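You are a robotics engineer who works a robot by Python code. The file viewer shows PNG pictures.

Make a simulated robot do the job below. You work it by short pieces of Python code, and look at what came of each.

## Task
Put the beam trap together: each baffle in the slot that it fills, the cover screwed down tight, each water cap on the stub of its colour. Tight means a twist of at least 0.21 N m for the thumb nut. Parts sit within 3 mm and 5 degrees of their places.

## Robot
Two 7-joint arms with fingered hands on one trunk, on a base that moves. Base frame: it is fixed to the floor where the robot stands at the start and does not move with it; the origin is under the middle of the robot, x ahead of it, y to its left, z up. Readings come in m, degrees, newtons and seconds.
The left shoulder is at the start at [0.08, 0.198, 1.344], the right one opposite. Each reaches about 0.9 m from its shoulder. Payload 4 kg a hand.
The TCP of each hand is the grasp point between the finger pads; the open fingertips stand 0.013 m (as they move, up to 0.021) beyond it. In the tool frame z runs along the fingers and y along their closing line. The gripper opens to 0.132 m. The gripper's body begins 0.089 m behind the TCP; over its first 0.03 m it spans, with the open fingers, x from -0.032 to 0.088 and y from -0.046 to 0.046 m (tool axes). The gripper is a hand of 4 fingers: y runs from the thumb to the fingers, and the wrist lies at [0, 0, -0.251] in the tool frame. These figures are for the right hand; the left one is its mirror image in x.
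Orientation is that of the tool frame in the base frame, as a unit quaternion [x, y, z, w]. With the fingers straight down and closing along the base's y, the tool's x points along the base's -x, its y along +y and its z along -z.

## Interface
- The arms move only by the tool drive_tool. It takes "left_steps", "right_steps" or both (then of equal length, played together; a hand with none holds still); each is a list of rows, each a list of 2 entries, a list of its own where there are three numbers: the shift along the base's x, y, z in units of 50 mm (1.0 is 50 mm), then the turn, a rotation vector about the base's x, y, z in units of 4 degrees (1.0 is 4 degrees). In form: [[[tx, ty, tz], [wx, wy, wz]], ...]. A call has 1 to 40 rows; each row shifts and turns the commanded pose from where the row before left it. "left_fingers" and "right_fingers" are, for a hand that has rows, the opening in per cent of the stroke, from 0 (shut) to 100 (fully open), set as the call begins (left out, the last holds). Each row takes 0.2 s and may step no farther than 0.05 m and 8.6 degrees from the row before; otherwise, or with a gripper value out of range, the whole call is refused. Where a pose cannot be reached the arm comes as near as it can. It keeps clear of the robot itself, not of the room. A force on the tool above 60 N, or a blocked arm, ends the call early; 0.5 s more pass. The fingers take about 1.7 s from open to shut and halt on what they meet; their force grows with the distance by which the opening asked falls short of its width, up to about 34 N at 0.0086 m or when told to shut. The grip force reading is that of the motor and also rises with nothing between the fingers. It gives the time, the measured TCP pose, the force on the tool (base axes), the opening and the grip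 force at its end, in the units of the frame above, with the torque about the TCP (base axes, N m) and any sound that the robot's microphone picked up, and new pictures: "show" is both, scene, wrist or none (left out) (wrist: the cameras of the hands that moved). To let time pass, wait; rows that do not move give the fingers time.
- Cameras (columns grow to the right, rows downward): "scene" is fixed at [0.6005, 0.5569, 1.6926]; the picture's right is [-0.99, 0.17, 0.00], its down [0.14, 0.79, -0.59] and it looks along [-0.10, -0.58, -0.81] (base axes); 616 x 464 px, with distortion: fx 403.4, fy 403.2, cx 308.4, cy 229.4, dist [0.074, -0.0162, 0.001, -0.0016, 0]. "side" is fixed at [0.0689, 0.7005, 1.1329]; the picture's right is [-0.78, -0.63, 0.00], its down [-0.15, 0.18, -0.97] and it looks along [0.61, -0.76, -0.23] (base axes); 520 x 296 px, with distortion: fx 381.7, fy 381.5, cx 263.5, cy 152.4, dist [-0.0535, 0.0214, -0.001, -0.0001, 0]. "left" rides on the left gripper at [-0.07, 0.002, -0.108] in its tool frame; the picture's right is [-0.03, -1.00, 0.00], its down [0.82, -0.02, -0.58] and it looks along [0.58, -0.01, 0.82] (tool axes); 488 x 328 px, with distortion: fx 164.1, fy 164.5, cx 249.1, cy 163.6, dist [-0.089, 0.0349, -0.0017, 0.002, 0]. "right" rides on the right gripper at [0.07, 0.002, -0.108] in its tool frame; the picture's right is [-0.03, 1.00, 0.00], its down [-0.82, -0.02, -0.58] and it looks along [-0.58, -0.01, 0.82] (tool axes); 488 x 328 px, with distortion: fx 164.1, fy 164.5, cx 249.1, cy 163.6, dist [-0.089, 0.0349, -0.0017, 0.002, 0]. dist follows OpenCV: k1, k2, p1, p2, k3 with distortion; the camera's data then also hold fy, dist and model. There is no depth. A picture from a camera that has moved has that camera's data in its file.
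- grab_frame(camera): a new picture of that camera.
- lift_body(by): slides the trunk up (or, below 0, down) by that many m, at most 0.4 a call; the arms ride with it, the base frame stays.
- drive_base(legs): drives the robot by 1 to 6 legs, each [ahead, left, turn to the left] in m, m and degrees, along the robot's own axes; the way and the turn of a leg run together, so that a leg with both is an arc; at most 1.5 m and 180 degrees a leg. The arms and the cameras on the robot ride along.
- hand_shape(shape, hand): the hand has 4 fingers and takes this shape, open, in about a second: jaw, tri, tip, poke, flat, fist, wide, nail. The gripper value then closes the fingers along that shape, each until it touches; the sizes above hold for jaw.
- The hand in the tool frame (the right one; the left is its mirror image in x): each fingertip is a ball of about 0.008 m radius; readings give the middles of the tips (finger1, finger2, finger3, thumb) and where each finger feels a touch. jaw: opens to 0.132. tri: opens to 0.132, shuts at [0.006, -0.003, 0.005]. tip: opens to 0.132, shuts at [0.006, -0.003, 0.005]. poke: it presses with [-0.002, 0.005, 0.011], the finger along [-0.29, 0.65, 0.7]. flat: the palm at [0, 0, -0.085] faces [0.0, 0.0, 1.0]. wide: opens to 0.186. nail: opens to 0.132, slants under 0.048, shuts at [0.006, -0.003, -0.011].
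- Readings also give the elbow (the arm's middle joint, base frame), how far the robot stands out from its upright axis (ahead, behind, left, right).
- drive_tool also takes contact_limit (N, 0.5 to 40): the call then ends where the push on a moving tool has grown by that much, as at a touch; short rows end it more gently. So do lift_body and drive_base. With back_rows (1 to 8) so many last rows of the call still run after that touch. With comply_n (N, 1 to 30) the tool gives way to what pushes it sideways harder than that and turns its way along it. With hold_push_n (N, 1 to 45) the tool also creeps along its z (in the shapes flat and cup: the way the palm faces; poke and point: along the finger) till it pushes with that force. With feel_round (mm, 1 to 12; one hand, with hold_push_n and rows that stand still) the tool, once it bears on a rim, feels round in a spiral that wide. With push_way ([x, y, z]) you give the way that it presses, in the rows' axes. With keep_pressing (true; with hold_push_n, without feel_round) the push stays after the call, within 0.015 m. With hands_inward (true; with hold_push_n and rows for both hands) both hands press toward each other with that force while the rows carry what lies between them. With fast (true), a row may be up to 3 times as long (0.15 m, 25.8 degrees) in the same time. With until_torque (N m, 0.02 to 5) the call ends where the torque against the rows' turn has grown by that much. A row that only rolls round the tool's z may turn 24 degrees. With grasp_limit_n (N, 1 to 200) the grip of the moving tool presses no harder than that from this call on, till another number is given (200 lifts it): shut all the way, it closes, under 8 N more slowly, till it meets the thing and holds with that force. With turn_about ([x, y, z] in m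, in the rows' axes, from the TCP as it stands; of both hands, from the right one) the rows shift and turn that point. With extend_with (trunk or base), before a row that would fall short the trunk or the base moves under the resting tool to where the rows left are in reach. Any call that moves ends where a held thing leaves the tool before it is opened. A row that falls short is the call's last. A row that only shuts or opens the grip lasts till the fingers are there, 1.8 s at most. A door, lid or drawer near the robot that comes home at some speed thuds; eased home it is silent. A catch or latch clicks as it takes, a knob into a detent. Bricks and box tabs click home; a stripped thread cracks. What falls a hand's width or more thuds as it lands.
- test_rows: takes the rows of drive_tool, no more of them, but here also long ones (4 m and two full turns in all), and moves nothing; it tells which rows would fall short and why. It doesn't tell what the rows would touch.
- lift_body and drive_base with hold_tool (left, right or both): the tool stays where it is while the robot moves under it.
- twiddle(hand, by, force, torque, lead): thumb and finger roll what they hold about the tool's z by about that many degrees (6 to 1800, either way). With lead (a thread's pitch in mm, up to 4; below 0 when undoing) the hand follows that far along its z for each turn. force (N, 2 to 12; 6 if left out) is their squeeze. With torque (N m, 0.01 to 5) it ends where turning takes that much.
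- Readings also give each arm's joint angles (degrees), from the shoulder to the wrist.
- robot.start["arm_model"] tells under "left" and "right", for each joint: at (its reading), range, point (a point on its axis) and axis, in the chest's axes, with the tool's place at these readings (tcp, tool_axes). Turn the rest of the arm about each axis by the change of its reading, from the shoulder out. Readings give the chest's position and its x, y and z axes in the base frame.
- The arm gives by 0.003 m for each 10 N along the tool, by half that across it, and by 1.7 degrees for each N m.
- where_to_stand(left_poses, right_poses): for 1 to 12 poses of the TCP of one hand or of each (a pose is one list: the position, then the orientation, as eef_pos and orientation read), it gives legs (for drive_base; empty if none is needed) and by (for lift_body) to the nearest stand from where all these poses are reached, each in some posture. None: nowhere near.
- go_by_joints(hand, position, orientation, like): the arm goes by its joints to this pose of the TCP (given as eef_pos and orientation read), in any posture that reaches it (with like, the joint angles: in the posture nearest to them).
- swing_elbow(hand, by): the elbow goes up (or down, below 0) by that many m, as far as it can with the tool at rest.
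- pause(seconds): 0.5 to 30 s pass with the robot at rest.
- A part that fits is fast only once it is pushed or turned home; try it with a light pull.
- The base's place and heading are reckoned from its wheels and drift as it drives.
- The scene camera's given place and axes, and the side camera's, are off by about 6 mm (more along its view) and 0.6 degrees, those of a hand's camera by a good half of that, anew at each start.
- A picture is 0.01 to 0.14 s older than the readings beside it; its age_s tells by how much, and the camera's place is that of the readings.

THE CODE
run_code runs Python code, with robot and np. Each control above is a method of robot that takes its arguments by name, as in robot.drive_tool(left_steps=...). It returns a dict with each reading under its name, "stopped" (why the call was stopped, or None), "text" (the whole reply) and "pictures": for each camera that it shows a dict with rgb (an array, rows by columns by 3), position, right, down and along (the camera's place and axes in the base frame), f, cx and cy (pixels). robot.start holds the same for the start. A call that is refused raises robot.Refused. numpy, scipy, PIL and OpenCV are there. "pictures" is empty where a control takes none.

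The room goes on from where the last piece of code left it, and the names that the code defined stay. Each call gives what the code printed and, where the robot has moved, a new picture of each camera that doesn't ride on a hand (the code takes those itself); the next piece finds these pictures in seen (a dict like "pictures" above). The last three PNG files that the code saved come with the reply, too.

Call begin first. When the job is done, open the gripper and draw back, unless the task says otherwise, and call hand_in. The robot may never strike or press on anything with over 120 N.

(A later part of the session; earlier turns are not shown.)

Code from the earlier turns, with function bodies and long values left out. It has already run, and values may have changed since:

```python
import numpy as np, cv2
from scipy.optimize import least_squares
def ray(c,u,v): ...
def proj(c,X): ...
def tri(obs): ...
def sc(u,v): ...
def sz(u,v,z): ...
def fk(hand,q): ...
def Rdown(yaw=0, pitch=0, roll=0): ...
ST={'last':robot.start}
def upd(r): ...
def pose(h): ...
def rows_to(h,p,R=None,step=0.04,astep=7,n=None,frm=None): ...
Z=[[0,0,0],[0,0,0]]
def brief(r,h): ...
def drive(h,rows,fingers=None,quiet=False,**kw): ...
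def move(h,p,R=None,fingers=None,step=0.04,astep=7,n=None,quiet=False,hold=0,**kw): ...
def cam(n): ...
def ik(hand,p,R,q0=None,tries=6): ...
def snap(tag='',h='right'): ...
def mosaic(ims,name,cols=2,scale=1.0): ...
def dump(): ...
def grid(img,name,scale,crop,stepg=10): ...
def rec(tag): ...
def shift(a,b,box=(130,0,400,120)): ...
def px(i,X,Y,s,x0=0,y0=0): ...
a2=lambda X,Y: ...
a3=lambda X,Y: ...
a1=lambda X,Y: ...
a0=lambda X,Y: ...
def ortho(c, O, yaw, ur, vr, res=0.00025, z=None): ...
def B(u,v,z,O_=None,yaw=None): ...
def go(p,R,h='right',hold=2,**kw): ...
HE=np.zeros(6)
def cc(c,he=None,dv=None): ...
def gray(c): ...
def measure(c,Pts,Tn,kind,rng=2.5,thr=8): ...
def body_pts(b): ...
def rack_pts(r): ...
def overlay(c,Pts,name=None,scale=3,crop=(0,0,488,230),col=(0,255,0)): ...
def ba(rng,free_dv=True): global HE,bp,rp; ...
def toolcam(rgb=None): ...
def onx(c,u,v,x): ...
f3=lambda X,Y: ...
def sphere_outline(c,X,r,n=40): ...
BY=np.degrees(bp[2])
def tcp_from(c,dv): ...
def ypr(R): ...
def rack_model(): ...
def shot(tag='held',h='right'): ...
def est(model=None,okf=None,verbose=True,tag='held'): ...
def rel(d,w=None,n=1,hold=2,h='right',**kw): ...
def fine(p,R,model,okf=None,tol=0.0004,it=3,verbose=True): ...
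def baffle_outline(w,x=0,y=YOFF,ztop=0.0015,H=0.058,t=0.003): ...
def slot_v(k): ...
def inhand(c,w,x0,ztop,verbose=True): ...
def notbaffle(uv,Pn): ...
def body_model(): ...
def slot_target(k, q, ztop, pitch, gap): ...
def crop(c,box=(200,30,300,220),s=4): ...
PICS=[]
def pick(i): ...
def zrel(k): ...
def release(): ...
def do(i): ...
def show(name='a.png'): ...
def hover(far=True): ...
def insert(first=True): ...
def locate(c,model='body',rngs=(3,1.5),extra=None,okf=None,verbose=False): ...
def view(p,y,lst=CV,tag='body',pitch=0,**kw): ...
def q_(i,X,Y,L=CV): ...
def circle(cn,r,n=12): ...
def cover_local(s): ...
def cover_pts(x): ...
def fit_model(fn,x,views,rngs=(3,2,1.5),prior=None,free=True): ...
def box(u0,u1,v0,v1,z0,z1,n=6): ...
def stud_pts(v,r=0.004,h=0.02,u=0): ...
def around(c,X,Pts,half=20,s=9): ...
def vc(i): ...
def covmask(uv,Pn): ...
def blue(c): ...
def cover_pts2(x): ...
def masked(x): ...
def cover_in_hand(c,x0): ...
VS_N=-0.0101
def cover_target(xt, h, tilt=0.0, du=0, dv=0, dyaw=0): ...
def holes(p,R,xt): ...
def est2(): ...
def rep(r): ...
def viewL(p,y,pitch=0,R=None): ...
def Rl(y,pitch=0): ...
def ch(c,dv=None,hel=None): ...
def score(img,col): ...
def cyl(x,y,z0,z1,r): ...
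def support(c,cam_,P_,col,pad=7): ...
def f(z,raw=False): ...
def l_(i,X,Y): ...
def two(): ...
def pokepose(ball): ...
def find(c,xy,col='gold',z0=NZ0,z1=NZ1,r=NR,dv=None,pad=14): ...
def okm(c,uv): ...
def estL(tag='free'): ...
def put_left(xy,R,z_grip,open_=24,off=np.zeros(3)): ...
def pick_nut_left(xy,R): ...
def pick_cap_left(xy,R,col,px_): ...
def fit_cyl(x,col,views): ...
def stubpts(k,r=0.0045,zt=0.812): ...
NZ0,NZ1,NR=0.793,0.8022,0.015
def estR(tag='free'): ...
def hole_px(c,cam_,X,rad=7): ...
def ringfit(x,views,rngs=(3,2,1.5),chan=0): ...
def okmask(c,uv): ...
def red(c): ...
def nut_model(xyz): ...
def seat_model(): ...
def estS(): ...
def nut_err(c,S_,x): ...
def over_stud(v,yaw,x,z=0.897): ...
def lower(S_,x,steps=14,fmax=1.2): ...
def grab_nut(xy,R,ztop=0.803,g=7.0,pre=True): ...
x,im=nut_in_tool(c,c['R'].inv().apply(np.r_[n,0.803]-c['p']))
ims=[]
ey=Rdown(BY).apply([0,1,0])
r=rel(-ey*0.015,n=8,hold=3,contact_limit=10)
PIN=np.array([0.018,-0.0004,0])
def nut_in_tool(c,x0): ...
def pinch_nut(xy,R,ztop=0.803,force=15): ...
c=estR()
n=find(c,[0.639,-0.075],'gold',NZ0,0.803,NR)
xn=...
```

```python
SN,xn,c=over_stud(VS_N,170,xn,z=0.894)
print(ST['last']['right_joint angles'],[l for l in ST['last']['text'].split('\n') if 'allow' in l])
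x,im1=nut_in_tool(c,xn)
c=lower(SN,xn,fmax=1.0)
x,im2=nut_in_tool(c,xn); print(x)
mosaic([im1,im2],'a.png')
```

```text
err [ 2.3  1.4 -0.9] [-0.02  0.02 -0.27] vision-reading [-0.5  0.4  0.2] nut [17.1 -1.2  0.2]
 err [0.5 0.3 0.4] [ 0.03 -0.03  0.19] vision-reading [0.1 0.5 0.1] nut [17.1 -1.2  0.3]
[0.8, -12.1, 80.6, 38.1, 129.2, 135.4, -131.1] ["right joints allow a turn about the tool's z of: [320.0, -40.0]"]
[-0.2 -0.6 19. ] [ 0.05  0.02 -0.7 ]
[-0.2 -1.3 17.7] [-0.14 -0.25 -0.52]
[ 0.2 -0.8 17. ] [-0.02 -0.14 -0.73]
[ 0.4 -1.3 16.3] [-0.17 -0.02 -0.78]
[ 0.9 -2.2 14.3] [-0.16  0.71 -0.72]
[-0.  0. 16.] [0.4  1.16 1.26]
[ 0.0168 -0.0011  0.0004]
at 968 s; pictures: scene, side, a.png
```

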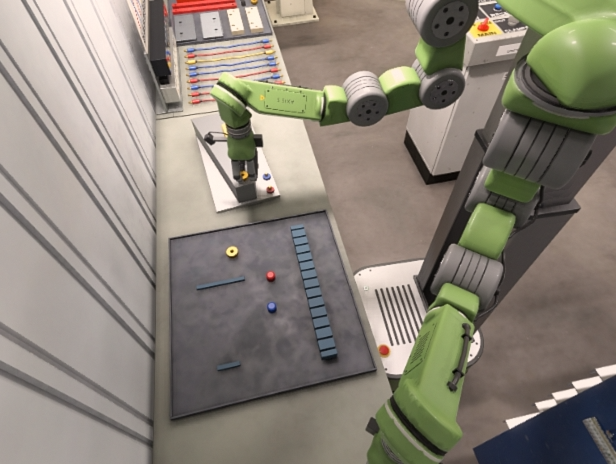

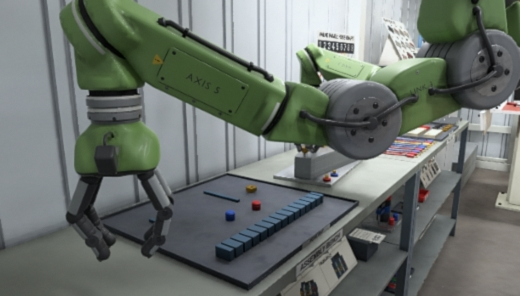

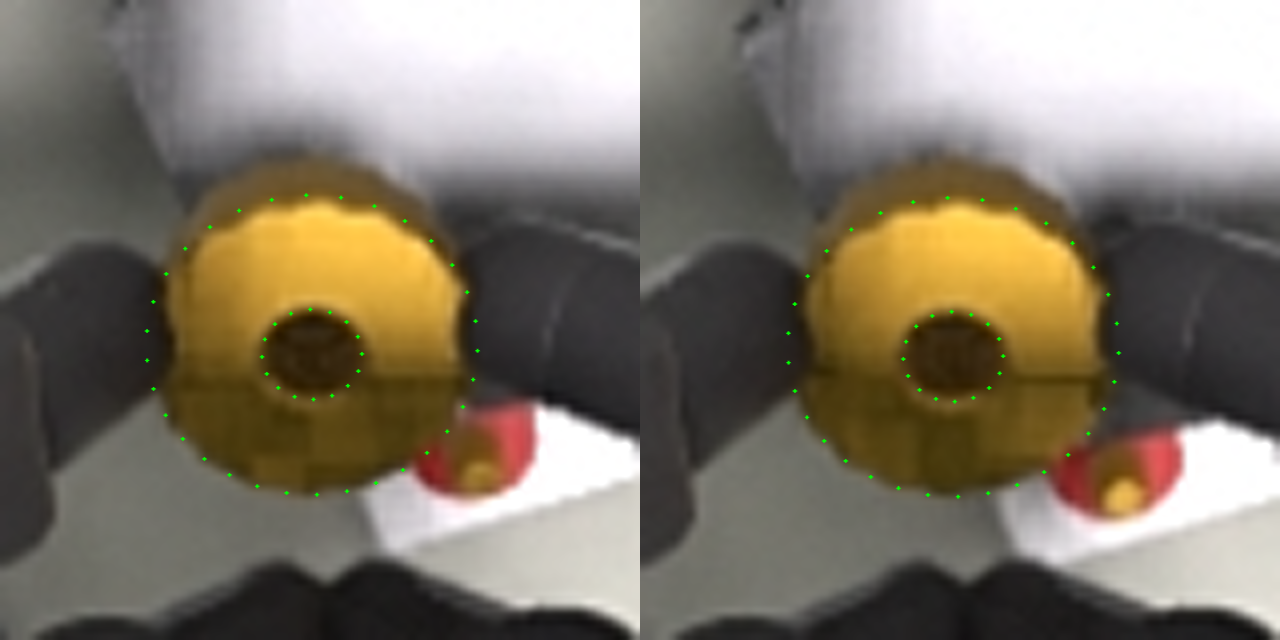

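```python
def centre(S_,x,n=8,fz=1.5,h='right'):
    F=np.array(ST['last']['right_mean force'])
    for j in range(n):
        d=np.r_[np.clip(F[:2]*0.0005,-0.0008,0.0008),np.clip((F[2]-fz)*0.0005,-0.001,0.0005)]
        r=rel(d,hold=5,quiet=True); c=estS(); F=np.array(r['right_mean force']); print(nut_err(c,S_,x),F,r['right_moment'],[l for l in r['text'].split('\n') if 'sound' in l or 'heard' in l])
        if np.abs(F[:2]).max()<0.4 and abs(F[2]-fz)<0.7: break
    return c
c=centre(SN,xn)
x,im2=nut_in_tool(c,xn); print(x)
```

```text
[ 0.7  0.3 14.2] [ 0.67  0.59 -0.09] [-0.01, 0.01, 0.0] []
[ 1.3 -0.7 12.9] [ 0.17  0.82 -0.61] [0.05, -0.02, 0.04] []
[ 1.3 -0.2 11.5] [-0.01 -0.13 -0.32] [0.01, -0.01, -0.03] []
[ 0.8  0.7 12.4] [-0.01  0.13 -0.78] [0.0, -0.01, -0.03] []
[ 0.9 -0.1  9.5] [-0.23  0.09 -0.59] [0.01, 0.0, -0.01] []
[0.9 0.7 9.4] [ 0.06  0.41 -0.5 ] [0.0, 0.0, 0.01] []
[1.  0.4 7.7] [ 0.49 -0.65 -0.96] [-0.04, 0.02, 0.0] []
[ 1.8 -0.3  7.5] [ 0.92 -0.08 -0.8 ] [-0.01, -0.01, 0.04] []
[ 0.0172 -0.0012  0.0003]
at 978 s; pictures: scene, side
```

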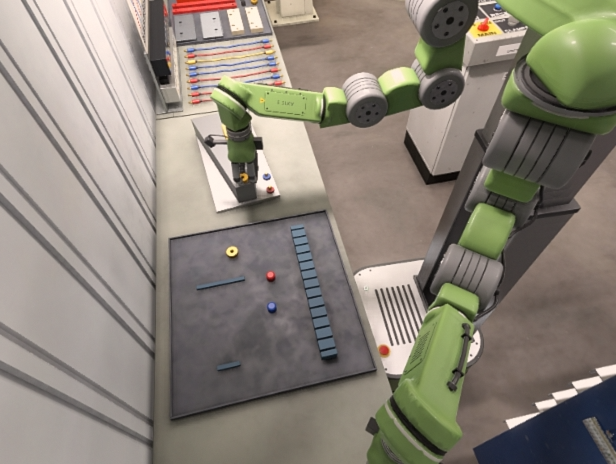

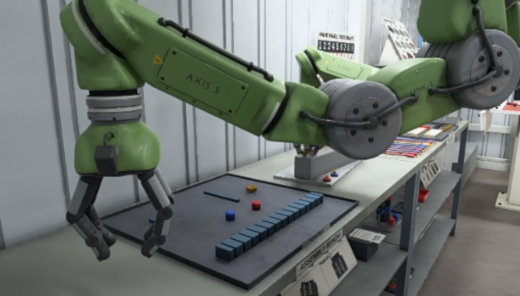

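```python
c=centre(SN,xn,n=10)
x,im2=nut_in_tool(c,xn); print(x)
d=cam('side'); mosaic([im2,cv2.resize(d['rgb'][125:180,275:340],None,fx=11,fy=11,interpolation=cv2.INTER_CUBIC)],'a.png')
```

```text
[ 1.8 -0.4  7.2] [0.71 0.51 0.68] [-0.01, -0.02, 0.04] []
[ 2.3 -0.3  7.1] [-1.79 -1.    1.14] [0.0, -0.02, -0.05] []
[1.3 0.3 6.5] [ 1.17 -0.5   2.73] [0.02, -0.02, 0.0] []
[1.3 0.3 6.9] [ 1.02 -0.14  1.75] [-0.01, -0.03, 0.02] []
[1.7 0.1 6.9] [-0.94  0.53  1.56] [0.04, -0.03, 0.01] []
[1.6 0.5 6.9] [-0.45 -1.6   1.69] [-0.02, -0.01, -0.04] []
[1.5 0.3 6.9] [ 0.28 -0.77  1.66] [0.01, -0.03, 0.01] []
[1.4 0.3 6.9] [ 0.47 -0.16  1.46] [-0.01, -0.03, 0.0] []
[ 1.4 -0.2  6.9] [1.12 1.91 1.2 ] [0.03, 0.0, 0.01] []
[1.5 0.3 6.1] [-1.61  1.63  1.64] [0.02, -0.05, 0.01] []
[ 0.0162 -0.0013  0.0003]
at 991 s; pictures: scene, side, a.png
```

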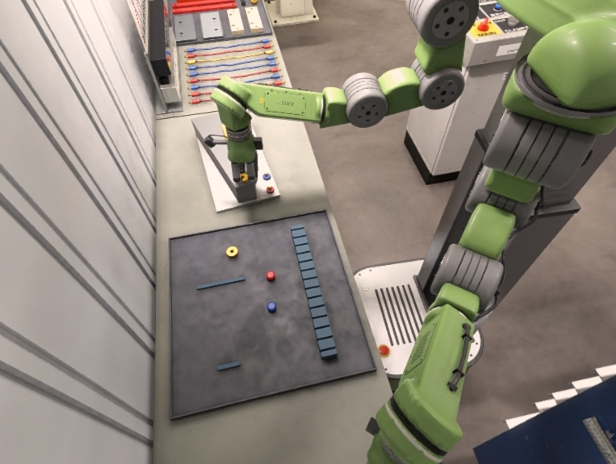

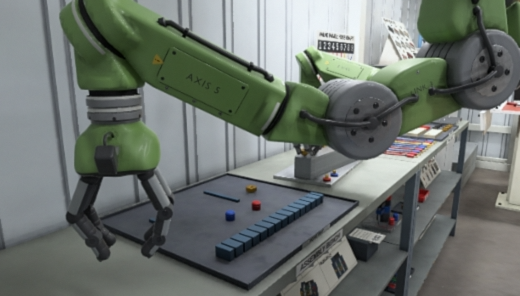

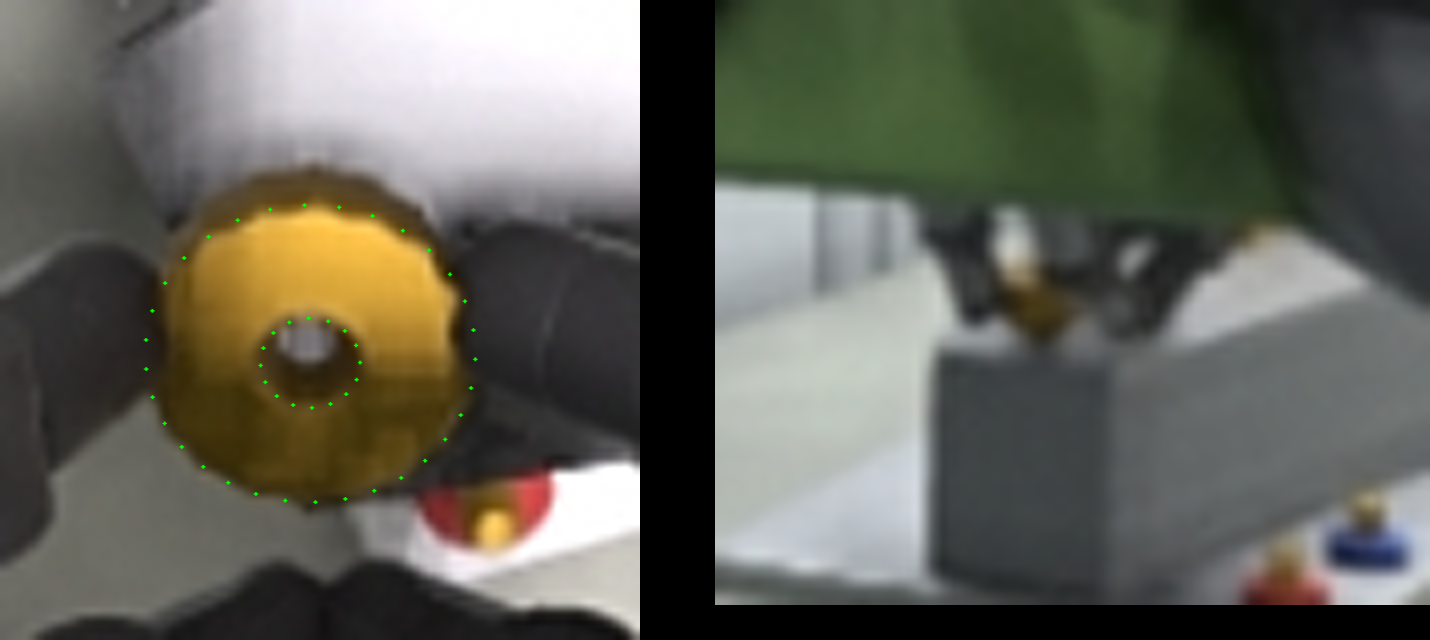

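```python
def sounds(r): return [l for l in r['text'].split('\n') if any(w in l for w in('sound','heard','click','crack','thud'))]
def tq(r,off):
    return r['right_moment'][2]+np.cross(-off,r['right_mean force'] if 'right_mean force' in r else r['right_wrist_force'])[2]
def turn(deg,x,lim=0.15,step=8,pitch=0.00125,d0=np.zeros(3),hold=4):
    p,R=pose('right'); off=R.apply([x[0],x[1],0]); n=int(np.ceil(abs(deg)/step))
    rows=[[((d0/n+[0,0,-pitch*deg/360/n])/0.05).tolist(),[0,0,-deg/n/4]] for _ in range(n)]+[Z]*hold
    r=upd(robot.drive_tool(right_steps=rows,turn_about=off.tolist(),until_torque=lim)); return r
def yaw_now(): return ypr(pose('right')[1])[0]
def stroke(S_,x,ymin=-140,lim=0.15,fz=1.0,chunk=48):
    while True:
        y=yaw_now(); y=y if y>-170 else y+360
        if y<ymin+5: return x,False
        F=np.array(ST['last'].get('right_mean force',[0,0,fz]))
        d0=np.r_[np.clip(F[:2]*0.00025,-0.001,0.001),np.clip((F[2]-fz)*0.0003,-0.0006,0.001)]
        r=turn(min(chunk,y-ymin),x,lim,d0=d0); st=r['stopped']; snd=sounds(r)
        if st: r=drive('right',[Z]*4,quiet=True)
        c=estS(); x,im=nut_in_tool(c,x); off=c['R'].apply(x)
        print(f"yaw {yaw_now():.0f}",nut_err(c,S_,x),'x',np.round(x*1e3,1),'F',r['right_mean force'],'tq',round(tq(r,off),2),snd,st)
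        if st or np.abs(r['right_mean force']).max()>8: PICS.append(im); return x,True
xn=x
xn,stp=stroke(SN,xn,ymin=20)
mosaic([nut_in_tool(estS(),xn)[1]],'a.png',1)
```

```text
yaw 122 [0.6 0.3 6.8] x [16.5 -1.   0.4] F [-0.73, -2.78, 1.49] tq 0.04 [] None
yaw 73 [0.3 0.3 6.1] x [16.5 -0.9  0.5] F [-1.97, -2.77, 1.04] tq 0.01 [] None
yaw 25 [-0.1 -0.4  5.9] x [16.6 -1.1  0.4] F [-2.85, -0.51, 0.12] tq 0.04 [] None
yaw 20 [-0.2  0.3  7.2] x [16.4 -1.   0.4] F [-2.31, -0.08, 1.35] tq 0.05 [] None
at 999 s; pictures: scene, side, a.png
```

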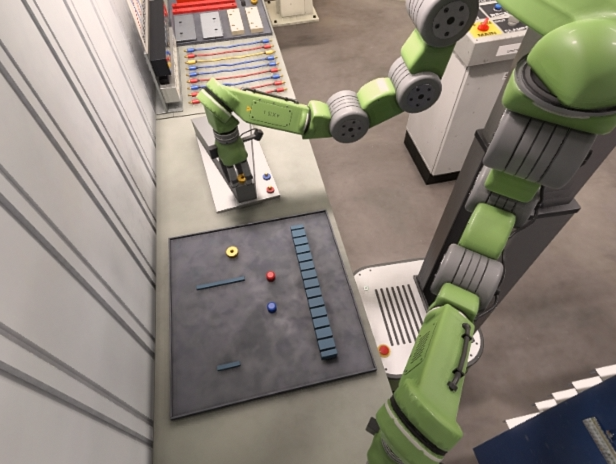

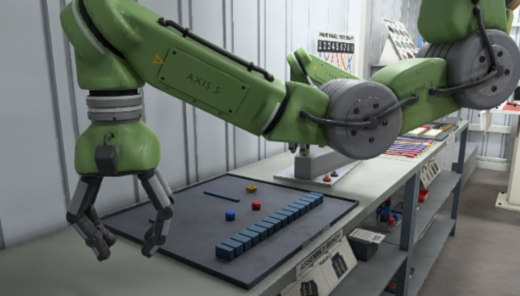

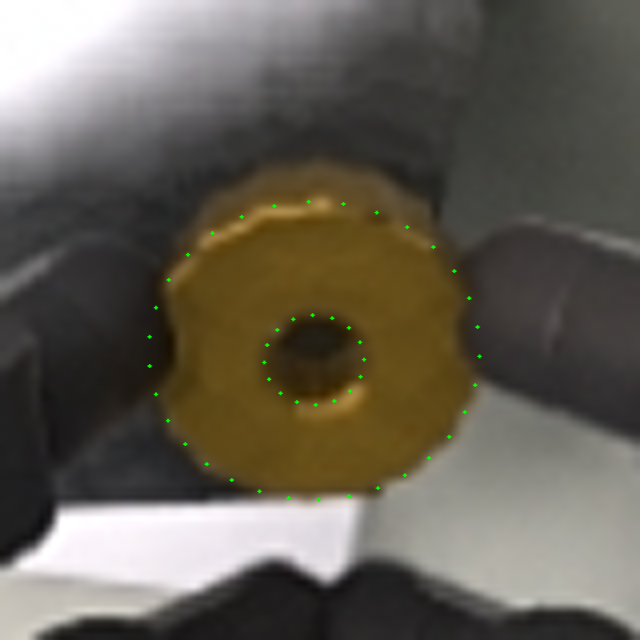

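```python
def turn(deg,x,lim=0.15,step=8,pitch=0.00125,d0=np.zeros(3),hold=4):
    p,R=pose('right'); off=R.apply([x[0],x[1]+0.0009,0]); n=int(np.ceil(abs(deg)/step))
    rows=[[((d0/n+[0,0,-pitch*deg/360/n])/0.05).tolist(),[0,0,-deg/n/4]] for _ in range(n)]+[Z]*hold
    r=upd(robot.drive_tool(right_steps=rows,turn_about=off.tolist(),until_torque=lim)); return r
xn,stp=stroke(SN,xn,ymin=-135)
print(ST['last']['right_joint angles'])
mosaic([nut_in_tool(estS(),xn)[1]],'a.png',1)
```

```text
yaw -28 [-0.2  0.7  6.3] x [16.3 -0.7  0.3] F [-0.87, 2.45, -0.85] tq 0.02 [] None
yaw -76 [0.4 1.8 5.7] x [16.4 -0.4  0.2] F [1.67, 2.63, 0.3] tq 0.04 [] None
yaw -124 [1.  2.4 5.3] x [16.1 -0.4  0.2] F [4.39, 0.48, 0.66] tq 0.02 [] None
yaw -134 [0.5 0.5 5. ] x [15.8 -0.2  0.2] F [1.84, -0.36, 1.98] tq 0.06 [] None
[2.2, 8.5, 30.1, 80.0, 104.6, 165.0, 147.0]
at 1007 s; pictures: scene, side, a.png
```

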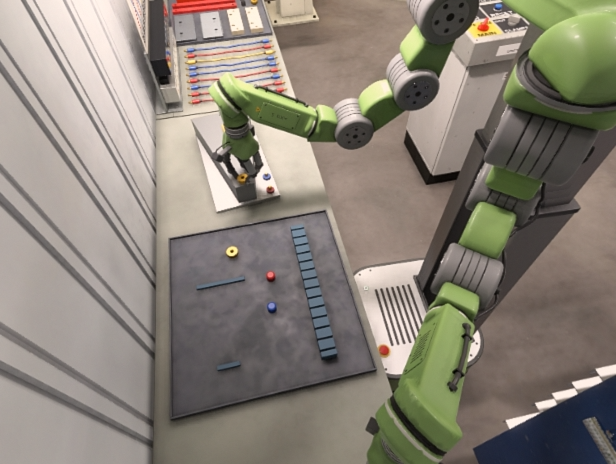

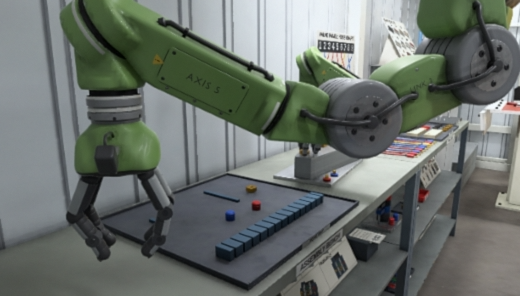

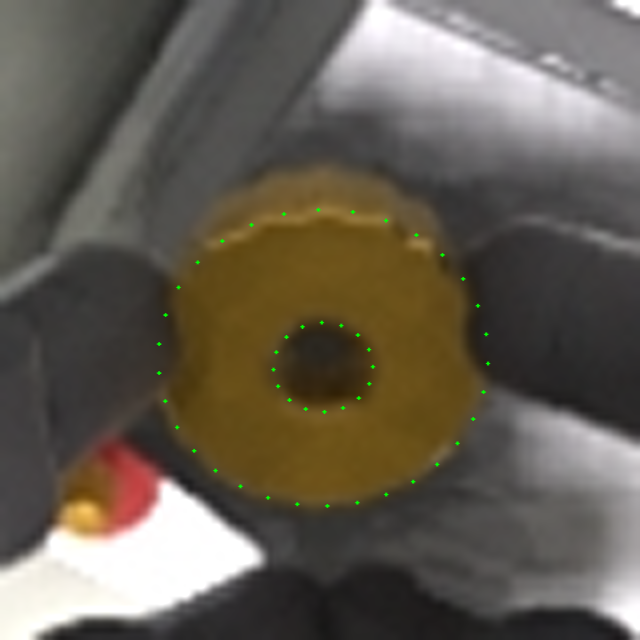

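```python
def rewind(S_,x,ytar=170,force=15):
    r=drive('right',[Z]*8,fingers=34,quiet=True)
    while r['right_finger_gap']<0.042: r=drive('right',[Z]*4,quiet=True)
    c=estS(); x,im=nut_in_tool(c,x); ztop=(c['p']+c['R'].apply(x))[2]
    y=yaw_now(); deg=ytar-y; p,R=pose('right'); off=R.apply([x[0],x[1],0]); n=int(np.ceil(abs(deg)/8.4))
    rows=[[[0,0,0.0],[0,0,deg/n/4]]]*n
    for a in range(0,n,36):
        p,R=pose('right'); off=R.apply([x[0],x[1],0])
        r=upd(robot.drive_tool(right_steps=rows[a:a+36]+[Z]*3,turn_about=off.tolist()))
        if r['stopped'] or 'out of reach' in r['text']: print(r['text']); raise RuntimeError('rewind')
    for j in range(4):
        c=estS(); x0=c['R'].inv().apply(np.r_[S_[:2],ztop]-c['p']); x,im=nut_in_tool(c,x0)
        d=c['R'].apply(x-PIN-[0,-0.0004,0.0003]); w=(Rdown(ytar)*c['R'].inv()).as_rotvec(degrees=True); w[2]=0
        if (np.abs(d[:2]).max()<0.0005 and abs(d[2])<0.001 and np.abs(w).max()<0.4) or j==3: break
        rel(d*0.85,w,hold=4,quiet=True)
    print(' regrip: nut in tool',np.round(x*1e3,1),'err',nut_err(c,S_,x),ypr(c['R'])); PICS.append(im)
    r=drive('right',[Z]*12,fingers=0,grasp_limit_n=force,quiet=True); c=estS(); x,im=nut_in_tool(c,x)
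    print(' gripped',np.round(x*1e3,1),r['right_mean force'],r['right_gripper_force'],r['right_joint angles']); return x
try:
    xn=rewind(SN,xn)
    xn,stp=stroke(SN,xn,ymin=-120)
finally:
    PICS.append(nut_in_tool(estS(),xn)[1]); mosaic(PICS,'a.png',3,.8); PICS.clear()
```

```text
regrip: nut in tool [18.  -1.1  0.1] err [0.  0.9 4.4] [169.8    0.03  -0.19]
 gripped [17.8 -1.1  0.1] [0.04, 0.09, 0.02] 15.3 [0.7, -12.8, 78.9, 37.4, 133.3, 129.9, -127.3]
yaw 122 [-0.6  2.   2.9] x [18.2 -0.3  0. ] F [-1.37, -2.14, -0.03] tq 0.01 [] None
yaw 74 [1.  1.9 2.3] x [17.7 -0.6  0. ] F [-1.01, 2.08, 0.0] tq 0.01 [] None
yaw 26 [1.8 1.4 2.8] x [17.1 -1.   0. ] F [1.86, 1.83, 0.84] tq 0.04 [] None
yaw -22 [1.3 0.3 2.7] x [18.2 -1.1 -0.1] F [-0.16, -1.5, 0.43] tq 0.04 [] None
yaw -70 [ 2.  -0.5  2.3] x [18.  -1.  -0.3] F [-0.7, -0.31, 1.97] tq -0.0 [] None
yaw -118 [-1.   0.3  3.3] x [17.4 -0.9 -0.3] F [0.72, 0.77, 0.5] tq -0.01 [] None
at 1035 s; pictures: scene, side, a.png
```

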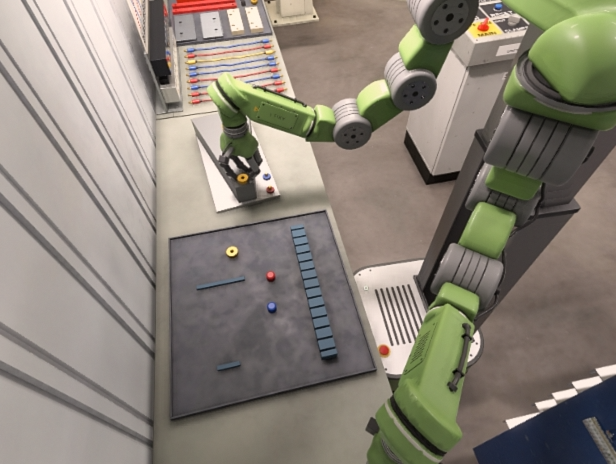

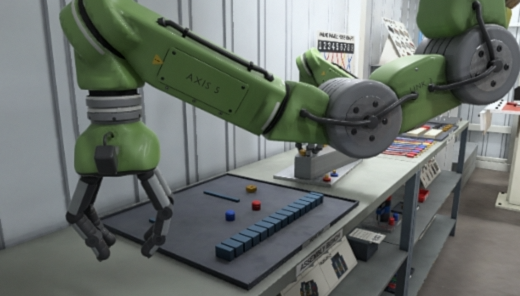

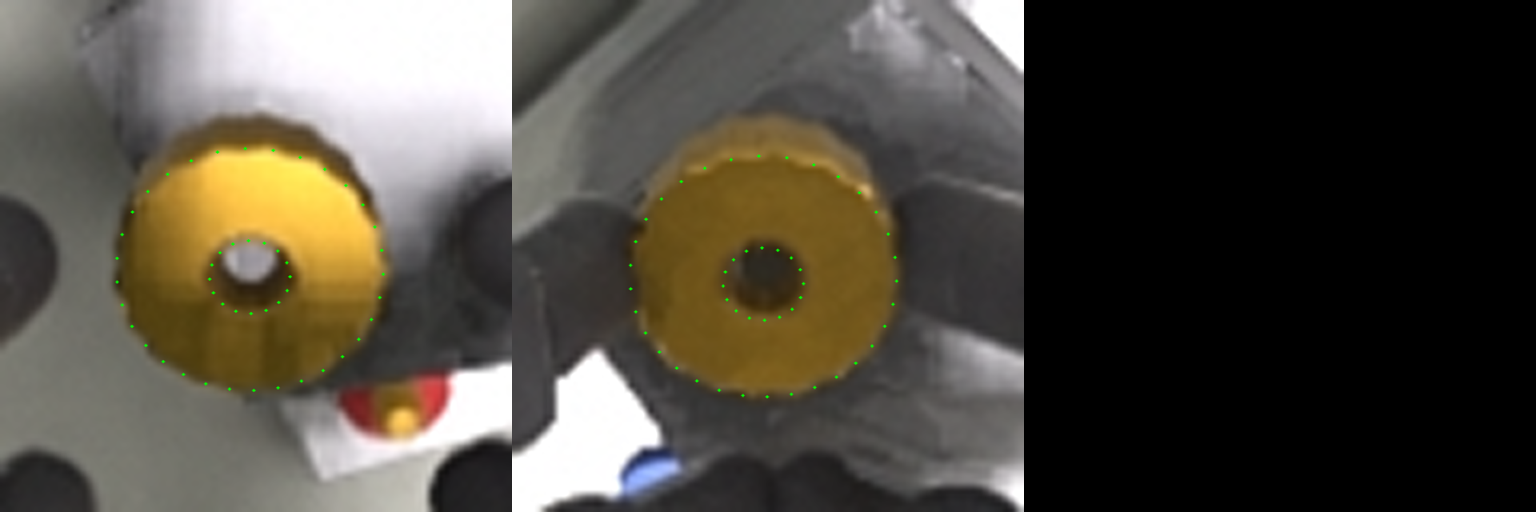

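```python
for j in range(3):
    r=rel([0,0,0.001],hold=4,quiet=True); print(nut_err(estS(),SN,xn),r['right_mean force'])
    if r['right_mean force'][2]<-3: break
r=rel([0,0,-0.001*j-0.0005],hold=4,quiet=True); print(nut_err(estS(),SN,xn),r['right_mean force'])
try:
    xn=rewind(SN,xn+[0,0,-0.001])
    xn,stp=stroke(SN,xn,ymin=-120,chunk=40)
finally:
    PICS.append(nut_in_tool(estS(),xn)[1]); mosaic(PICS,'a.png',3,.8); PICS.clear()
```

```text
[-0.9  0.3  3.3] [1.2, 1.27, 0.03]
[-0.2 -0.7  3.2] [0.97, 1.12, -0.06]
[-0.5 -1.   3.6] [1.33, 2.99, -4.34]
[-0.4 -1.   3. ] [0.39, 1.61, 0.09]
 regrip: nut in tool [18.2 -0.1 -0.2] err [0.9 1.2 4.8] [169.88  -0.15  -0.14]
 gripped [17.9  0.3 -0.1] [0.69, 0.66, 0.11] 14.8 [0.6, -11.9, 76.3, 40.4, 131.8, 132.1, -128.9]
yaw 130 [0.2 0.5 4.5] x [17.8  1.2 -0. ] F [0.39, -1.61, 1.46] tq 0.07 [] None
yaw 90 [ 0.2 -0.2  5.3] x [17.   1.4  0.1] F [-2.06, 0.78, 2.1] tq 0.01 [] None
yaw 50 [0.6 0.5 3.5] x [16.8  1.   0.1] F [-2.53, 0.66, 1.71] tq -0.0 [] None
yaw 10 [ 0.4 -0.2  3.9] x [17.3  1.1 -0. ] F [-1.18, 3.51, -0.01] tq 0.09 [] None
yaw -30 [-0.2  0.   4. ] x [17.  1. -0.] F [0.6, 2.52, 0.24] tq 0.07 [] None
yaw -70 [0.5 0.8 3. ] x [16.9  1.2 -0. ] F [2.38, 2.28, 0.33] tq 0.06 [] None
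yaw -111 [1.  0.6 4.1] x [16.7  1.4 -0. ] F [4.05, 0.84, 0.84] tq 0.02 [] None
yaw -120 [1.4 0.1 4.1] x [16.4  0.9 -0.1] F [2.98, 1.31, 1.66] tq 0.04 [] None
at 1074 s; pictures: scene, side, a.png
```

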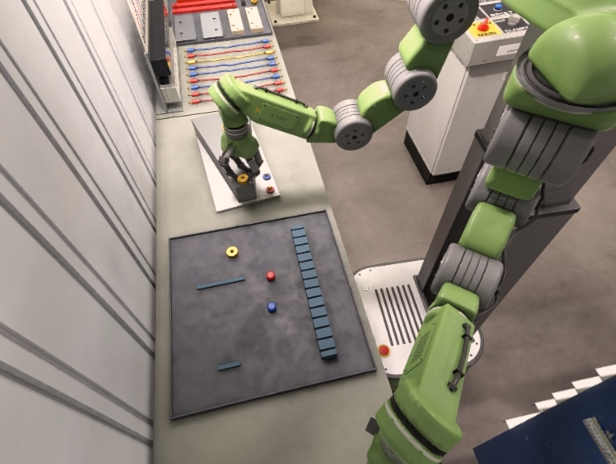

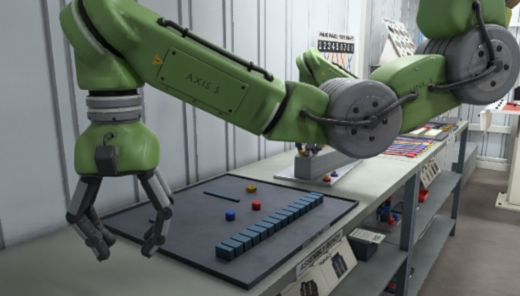

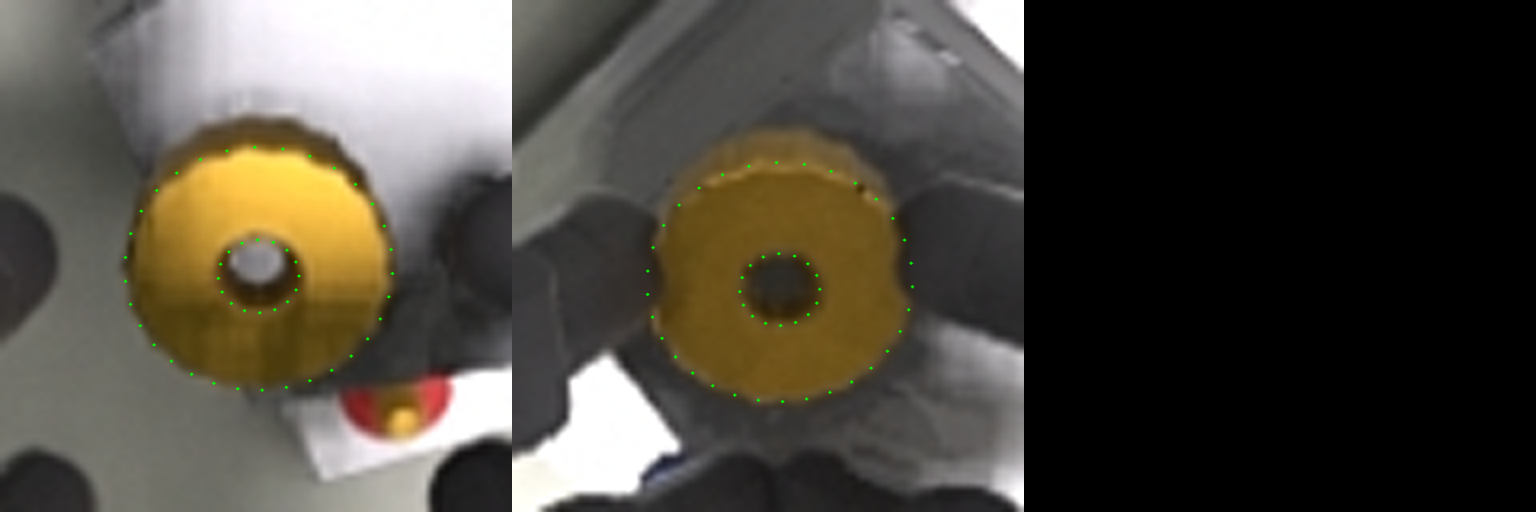

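```python
try:
    for s_ in range(3):
        xn=rewind(SN,xn)
        xn,stp=stroke(SN,xn,ymin=-120,chunk=40)
        if stp: break
finally:
    PICS.append(nut_in_tool(estS(),xn)[1]); mosaic(PICS,'a.png',3,.8); PICS.clear()
```

```text
regrip: nut in tool [17.6 -0.6  0.2] err [-0.   0.7  2.8] [170.1   -0.24  -0.13]
 gripped [17.3 -0.4  0.2] [0.46, 0.5, -0.03] 14.6 [0.6, -11.9, 75.4, 41.4, 131.8, 131.9, -128.9]
yaw 130 [-0.1  0.7  3. ] x [17.8 -0.3  0.2] F [-0.05, 1.08, 0.07] tq 0.03 [] None
yaw 90 [0.4 0.4 2.7] x [18.1  0.5  0.2] F [-0.34, -0.61, 0.59] tq 0.03 [] None
yaw 50 [0.3 0.2 1.2] x [17.9  0.3  0.2] F [-0.14, 0.85, 1.54] tq 0.03 [] None
yaw 10 [ 0.9 -0.4  1.7] x [17.1 -0.1  0.1] F [2.27, 1.95, 0.32] tq 0.02 [] None
yaw -30 [0.7 0.1 2.5] x [17.7 -0.3  0. ] F [-0.42, 0.15, 1.01] tq 0.01 [] None
yaw -70 [1.2 0.6 1.2] x [17.8  0.2 -0.1] F [0.0, 0.98, 1.52] tq 0.04 [] None
yaw -110 [-0.   0.4  1.6] x [17.4  0.1 -0.2] F [0.64, -0.23, 1.05] tq 0.01 [] None
yaw -120 [-0.1 -0.3  2.1] x [17.7 -0.2 -0.2] F [0.37, 0.62, 0.01] tq 0.02 [] None
 regrip: nut in tool [18.  -1.   0.4] err [0.6 0.8 1.9] [169.56  -0.    -0.07]
 gripped [17.7 -1.   0.4] [0.03, 0.38, 0.08] 14.8 [0.7, -11.4, 74.6, 41.9, 131.4, 132.7, -129.0]
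yaw 130 [0.6 0.9 2.4] x [17.8 -0.4  0.5] F [-2.05, -1.16, 0.04] tq 0.03 [] None
yaw 90 [0.9 0.4 0.2] x [17.9 -0.2  0.5] F [-2.39, 0.89, 1.44] tq 0.05 [] None
yaw 50 [0.7 0.9 1.4] x [18.2 -0.4  0.4] F [-1.18, 2.93, -0.52] tq 0.07 [] None
yaw 10 [ 0.1 -0.6  2.2] x [18.2 -0.5  0.3] F [0.35, 3.43, 0.51] tq 0.01 [] None
yaw -30 [ 0.3 -0.5  1.8] x [17.9 -0.4  0.2] F [2.18, 2.05, 0.82] tq 0.02 [] None
yaw -70 [0.2 0.5 1.8] x [17.7 -0.2  0. ] F [1.13, 1.51, 1.42] tq -0.0 [] None
yaw -110 [-0.2  0.9  0.9] x [17.4 -0.8  0. ] F [1.77, -1.41, -0.23] tq 0.04 [] None
yaw -120 [ 0.6 -0.2  0.8] x [17.2 -1.  -0. ] F [0.52, -1.16, 1.8] tq 0.02 [] None
 regrip: nut in tool [17.9 -0.8  0.6] err [0.6 0.1 0.7] [170.15  -0.13  -0.05]
 gripped [18.  -0.9  0.6] [-0.11, 0.05, -0.03] 14.9 [0.6, -11.6, 73.7, 43.0, 131.3, 132.7, -129.5]
yaw 130 [-0.1  0.7 -0.1] x [17.7 -0.4  0.5] F [-2.05, 1.35, 0.33] tq 0.08 [] None
yaw 90 [0.7 0.2 0.3] x [19.  -0.6  0.6] F [-0.04, 0.04, 0.0] tq 0.23 [] None
yaw 50 [ 1.1  1.  -2.1] x [16.4 -0.6  0.4] F [-5.56, -4.08, 2.35] tq 0.16 [] None
yaw 10 [-7.9 -1.5 -2.5] x [18.8 -0.7  0.4] F [-10.86, -1.17, 7.15] tq 0.01 [] stopped in row 7 (right hand): the torque grew by the amount asked; the commanded pose is now the measured one
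at 1163 s; hardest force stop 77 N; pictures: scene, side, a.png
```

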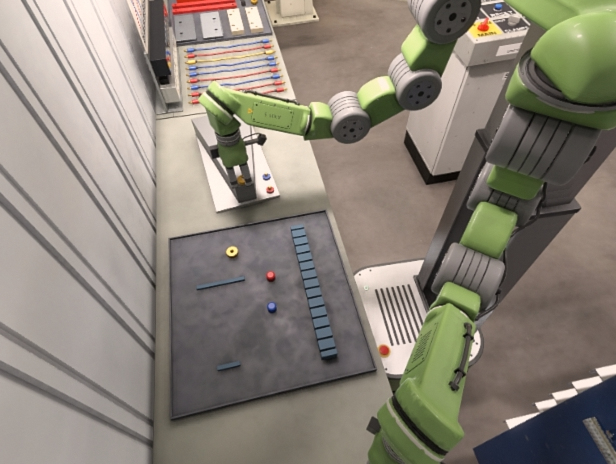

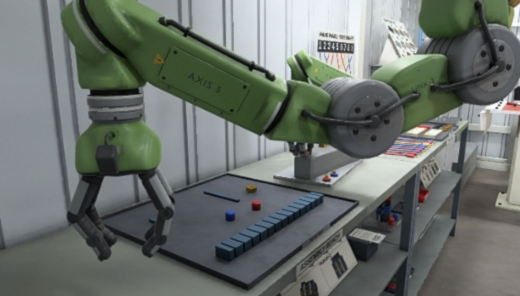

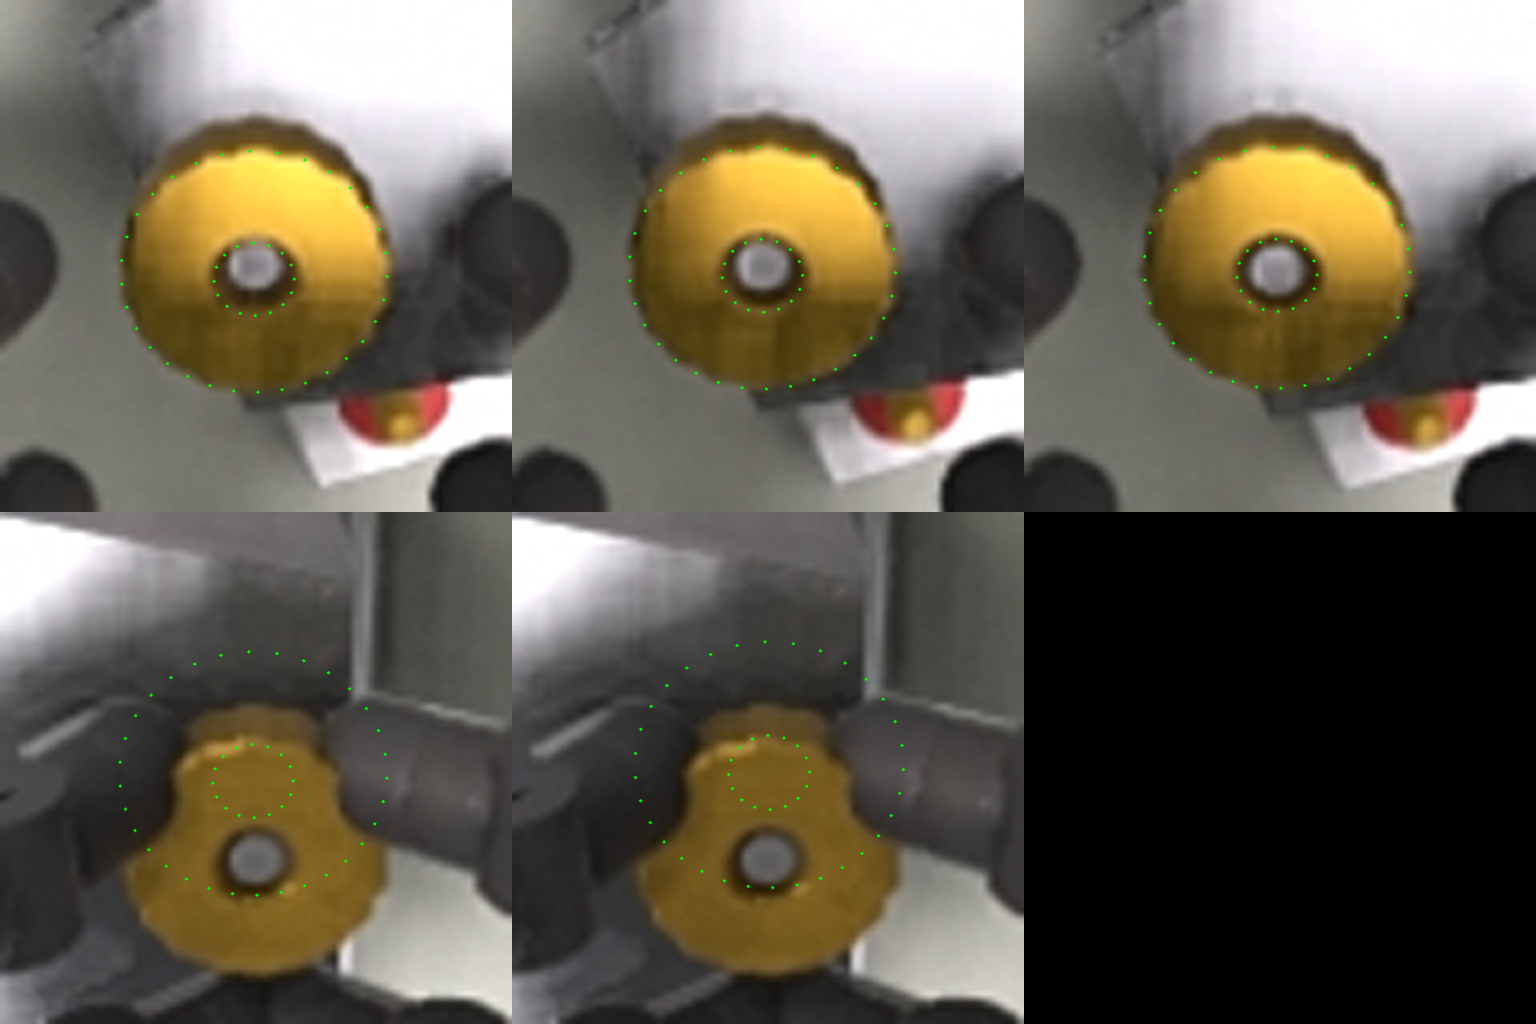

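```python
r=ST['last']; print('\n'.join(l for l in r['text'].split('\n') if not l.startswith('left')))
r=drive('right',[[[0,0,0.02],[0,0,0]]]*2+[Z]*6,fingers=36); print(r.get('right_touch'),sounds(r))
r=rel([0,0,0.03],n=4,hold=4); print(r.get('right_touch'))
c=estS(); print(c['pv']-c['pr'])
go(B(-0.02,-0.03,0.91),Rdown(BY),fingers=100,hold=6); c=shot('body')
im1=overlay(cc(c),np.vstack([seat_model()[0],nut_model(SN+[0,0,0.001])[0][::2]]),None,4,(120,30,380,200))
d=cam('side'); mosaic([im1,cv2.resize(d['rgb'][125:190,275:345],None,fx=10,fy=10,interpolation=cv2.INTER_CUBIC)],'a.png')
```

```text
t: 1163.1
right_eef_pos: [0.6804, -0.2421, 0.8708]
right_orientation: [-0.088, 0.996, -0.004, -0.007]
right_wrist_force: [-5.9, -0.8, 0.3]
right_mean force: [-10.86, -1.17, 7.15]
right_moment: [0.09, -0.13, -0.01]
right_finger_gap: 0.0136
right_gripper_force: 15.1
right_shape: jaw
right_fingertips: [[0.0177, 0.0142, 0.0029], [-0.0181, 0.0054, 0.0038], [-0.0177, -0.0023, 0.0043], [0.0191, -0.0139, 0.0027]]
right_touch: [[0.0169, 0.0115, 0.0033], -, -, [0.0185, -0.0119, 0.0021]]
right_joint angles: [0.4, 7.7, 41.0, 63.3, 119.4, 148.0, 19.2]
right_elbow: [0.389, -0.2408, 1.042]
right joints allow a turn about the tool's z of: [160.0, -210.0]
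trunk travel left (down, up): [-0.701, 0.139]
robot x, y, heading: [0.1301, -0.04, -0.2]
stands out: [0.609, 0.275, 0.577, 0.275]
chest position: [0.1331, -0.0391, 1.2925]
chest axes: [[1.0, 0.0011, 0.0003], [-0.0011, 1.0, -0.0005], [-0.0003, 0.0005, 1.0]]
stops so far: 1, the hardest at 77 N
stopped in row 1 (right hand): the force on the tool passed its limit at 77 N (the readings are from after the stop); the commanded pose is now the measured one
t=1163.8 right p=[ 0.6791 -0.2409  0.8712] ypr=[ 9.9 -0.8 -0.2] F=[-3.8, -1.1, 2.0] M=[0.05, -0.04, 0.04] gap=0.0148 gf=0.0 stop=stopped in row 1 (right hand): the force on the tool passed its limit at 88 N (the readings are from after the stop); the commanded pose is now the measured one
[[0.0171, 0.0125, 0.004], [-0.0189, 0.0037, 0.009], [-0.0181, -0.0011, 0.0092], [0.0175, -0.0121, 0.003]] []
t=1165.8 right p=[ 0.6808 -0.2396  0.9008] ypr=[10.1 -0.8 -0.3] F=[0.2, 0.0, 0.0] M=[0.03, -0.01, 0.03] gap=0.0139 gf=0.0 stop=None
None
[-0.0009 -0.0002 -0.0002]
t=1167.4 right p=[ 0.6518 -0.2687  0.908 ] ypr=[ 9.4 -0.   0. ] F=[0.7, 0.6, 0.9] M=[-0.02, 0.01, -0.05] gap=0.1317 gf=0.0 stop=None
at 1167 s; hardest force stop 88 N; pictures: scene, side
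```

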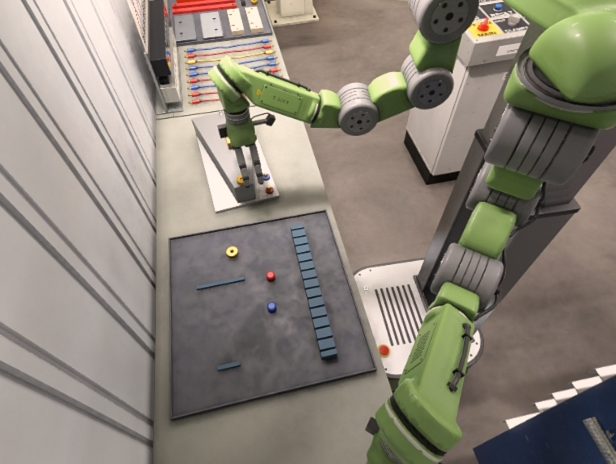

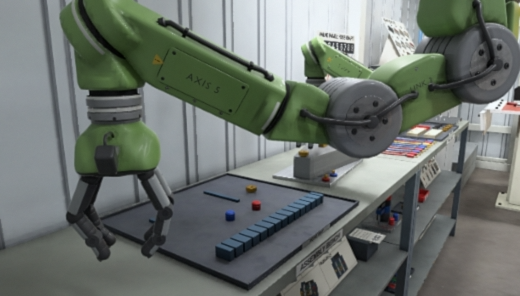

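```python
c=shot('body')
im1=overlay(cc(c),np.vstack([seat_model()[0],nut_model(SN+[0,0,0.001])[0][::2]]),None,4,(120,30,380,200))
d=cam('side'); mosaic([im1,cv2.resize(d['rgb'][125:190,275:345],None,fx=10,fy=10,interpolation=cv2.INTER_CUBIC)],'n1.png')
KV=[c]
view(B(-0.06,-0.02,0.895),BY,KV); view(B(0.04,-0.01,0.895),BY,KV); view(B(0,0.0,0.895),BY+90,KV); view(B(0,-0.04,0.895),BY-90,KV)
xN,fnN,dN=ringfit([SN[0],SN[1],0.874,0.0045,0.0149],KV); print(xN,SN)
mosaic([around(cc(k,HE,d_),xN[:3],fnN(xN)[0][::2],30,7) for k,d_ in zip(KV,dN)],'n2.png',3)
```

```text
REFUSED [ 0.6733 -0.2739  0.895 ] right hand would fall short: row 18, 19, 20, 21, 22, 23, 24, 25, 26 (row 18: joint 3, 7 at its end (1 is at the shoulder); short by 0.001 m and 4.0 degrees; another posture of the arm reaches the last pose; with extend_with the robot looks for a place from which the rows are in reach)
right fingertips at the last pose, as now bent (base frame): [[0.742, -0.245, 0.888], [0.747, -0.28, 0.888], [0.601, -0.305, 0.888], [0.595, -0.269, 0.888]]
[(45, 0.36), (41, 0.27), (43, 0.44), (38, 0.24)]
[ 0.6728 -0.243   0.8719  0.0047  0.0149] [ 0.6684 -0.2444  0.8732]
at 1174 s; pictures: scene, side, n2.png
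```

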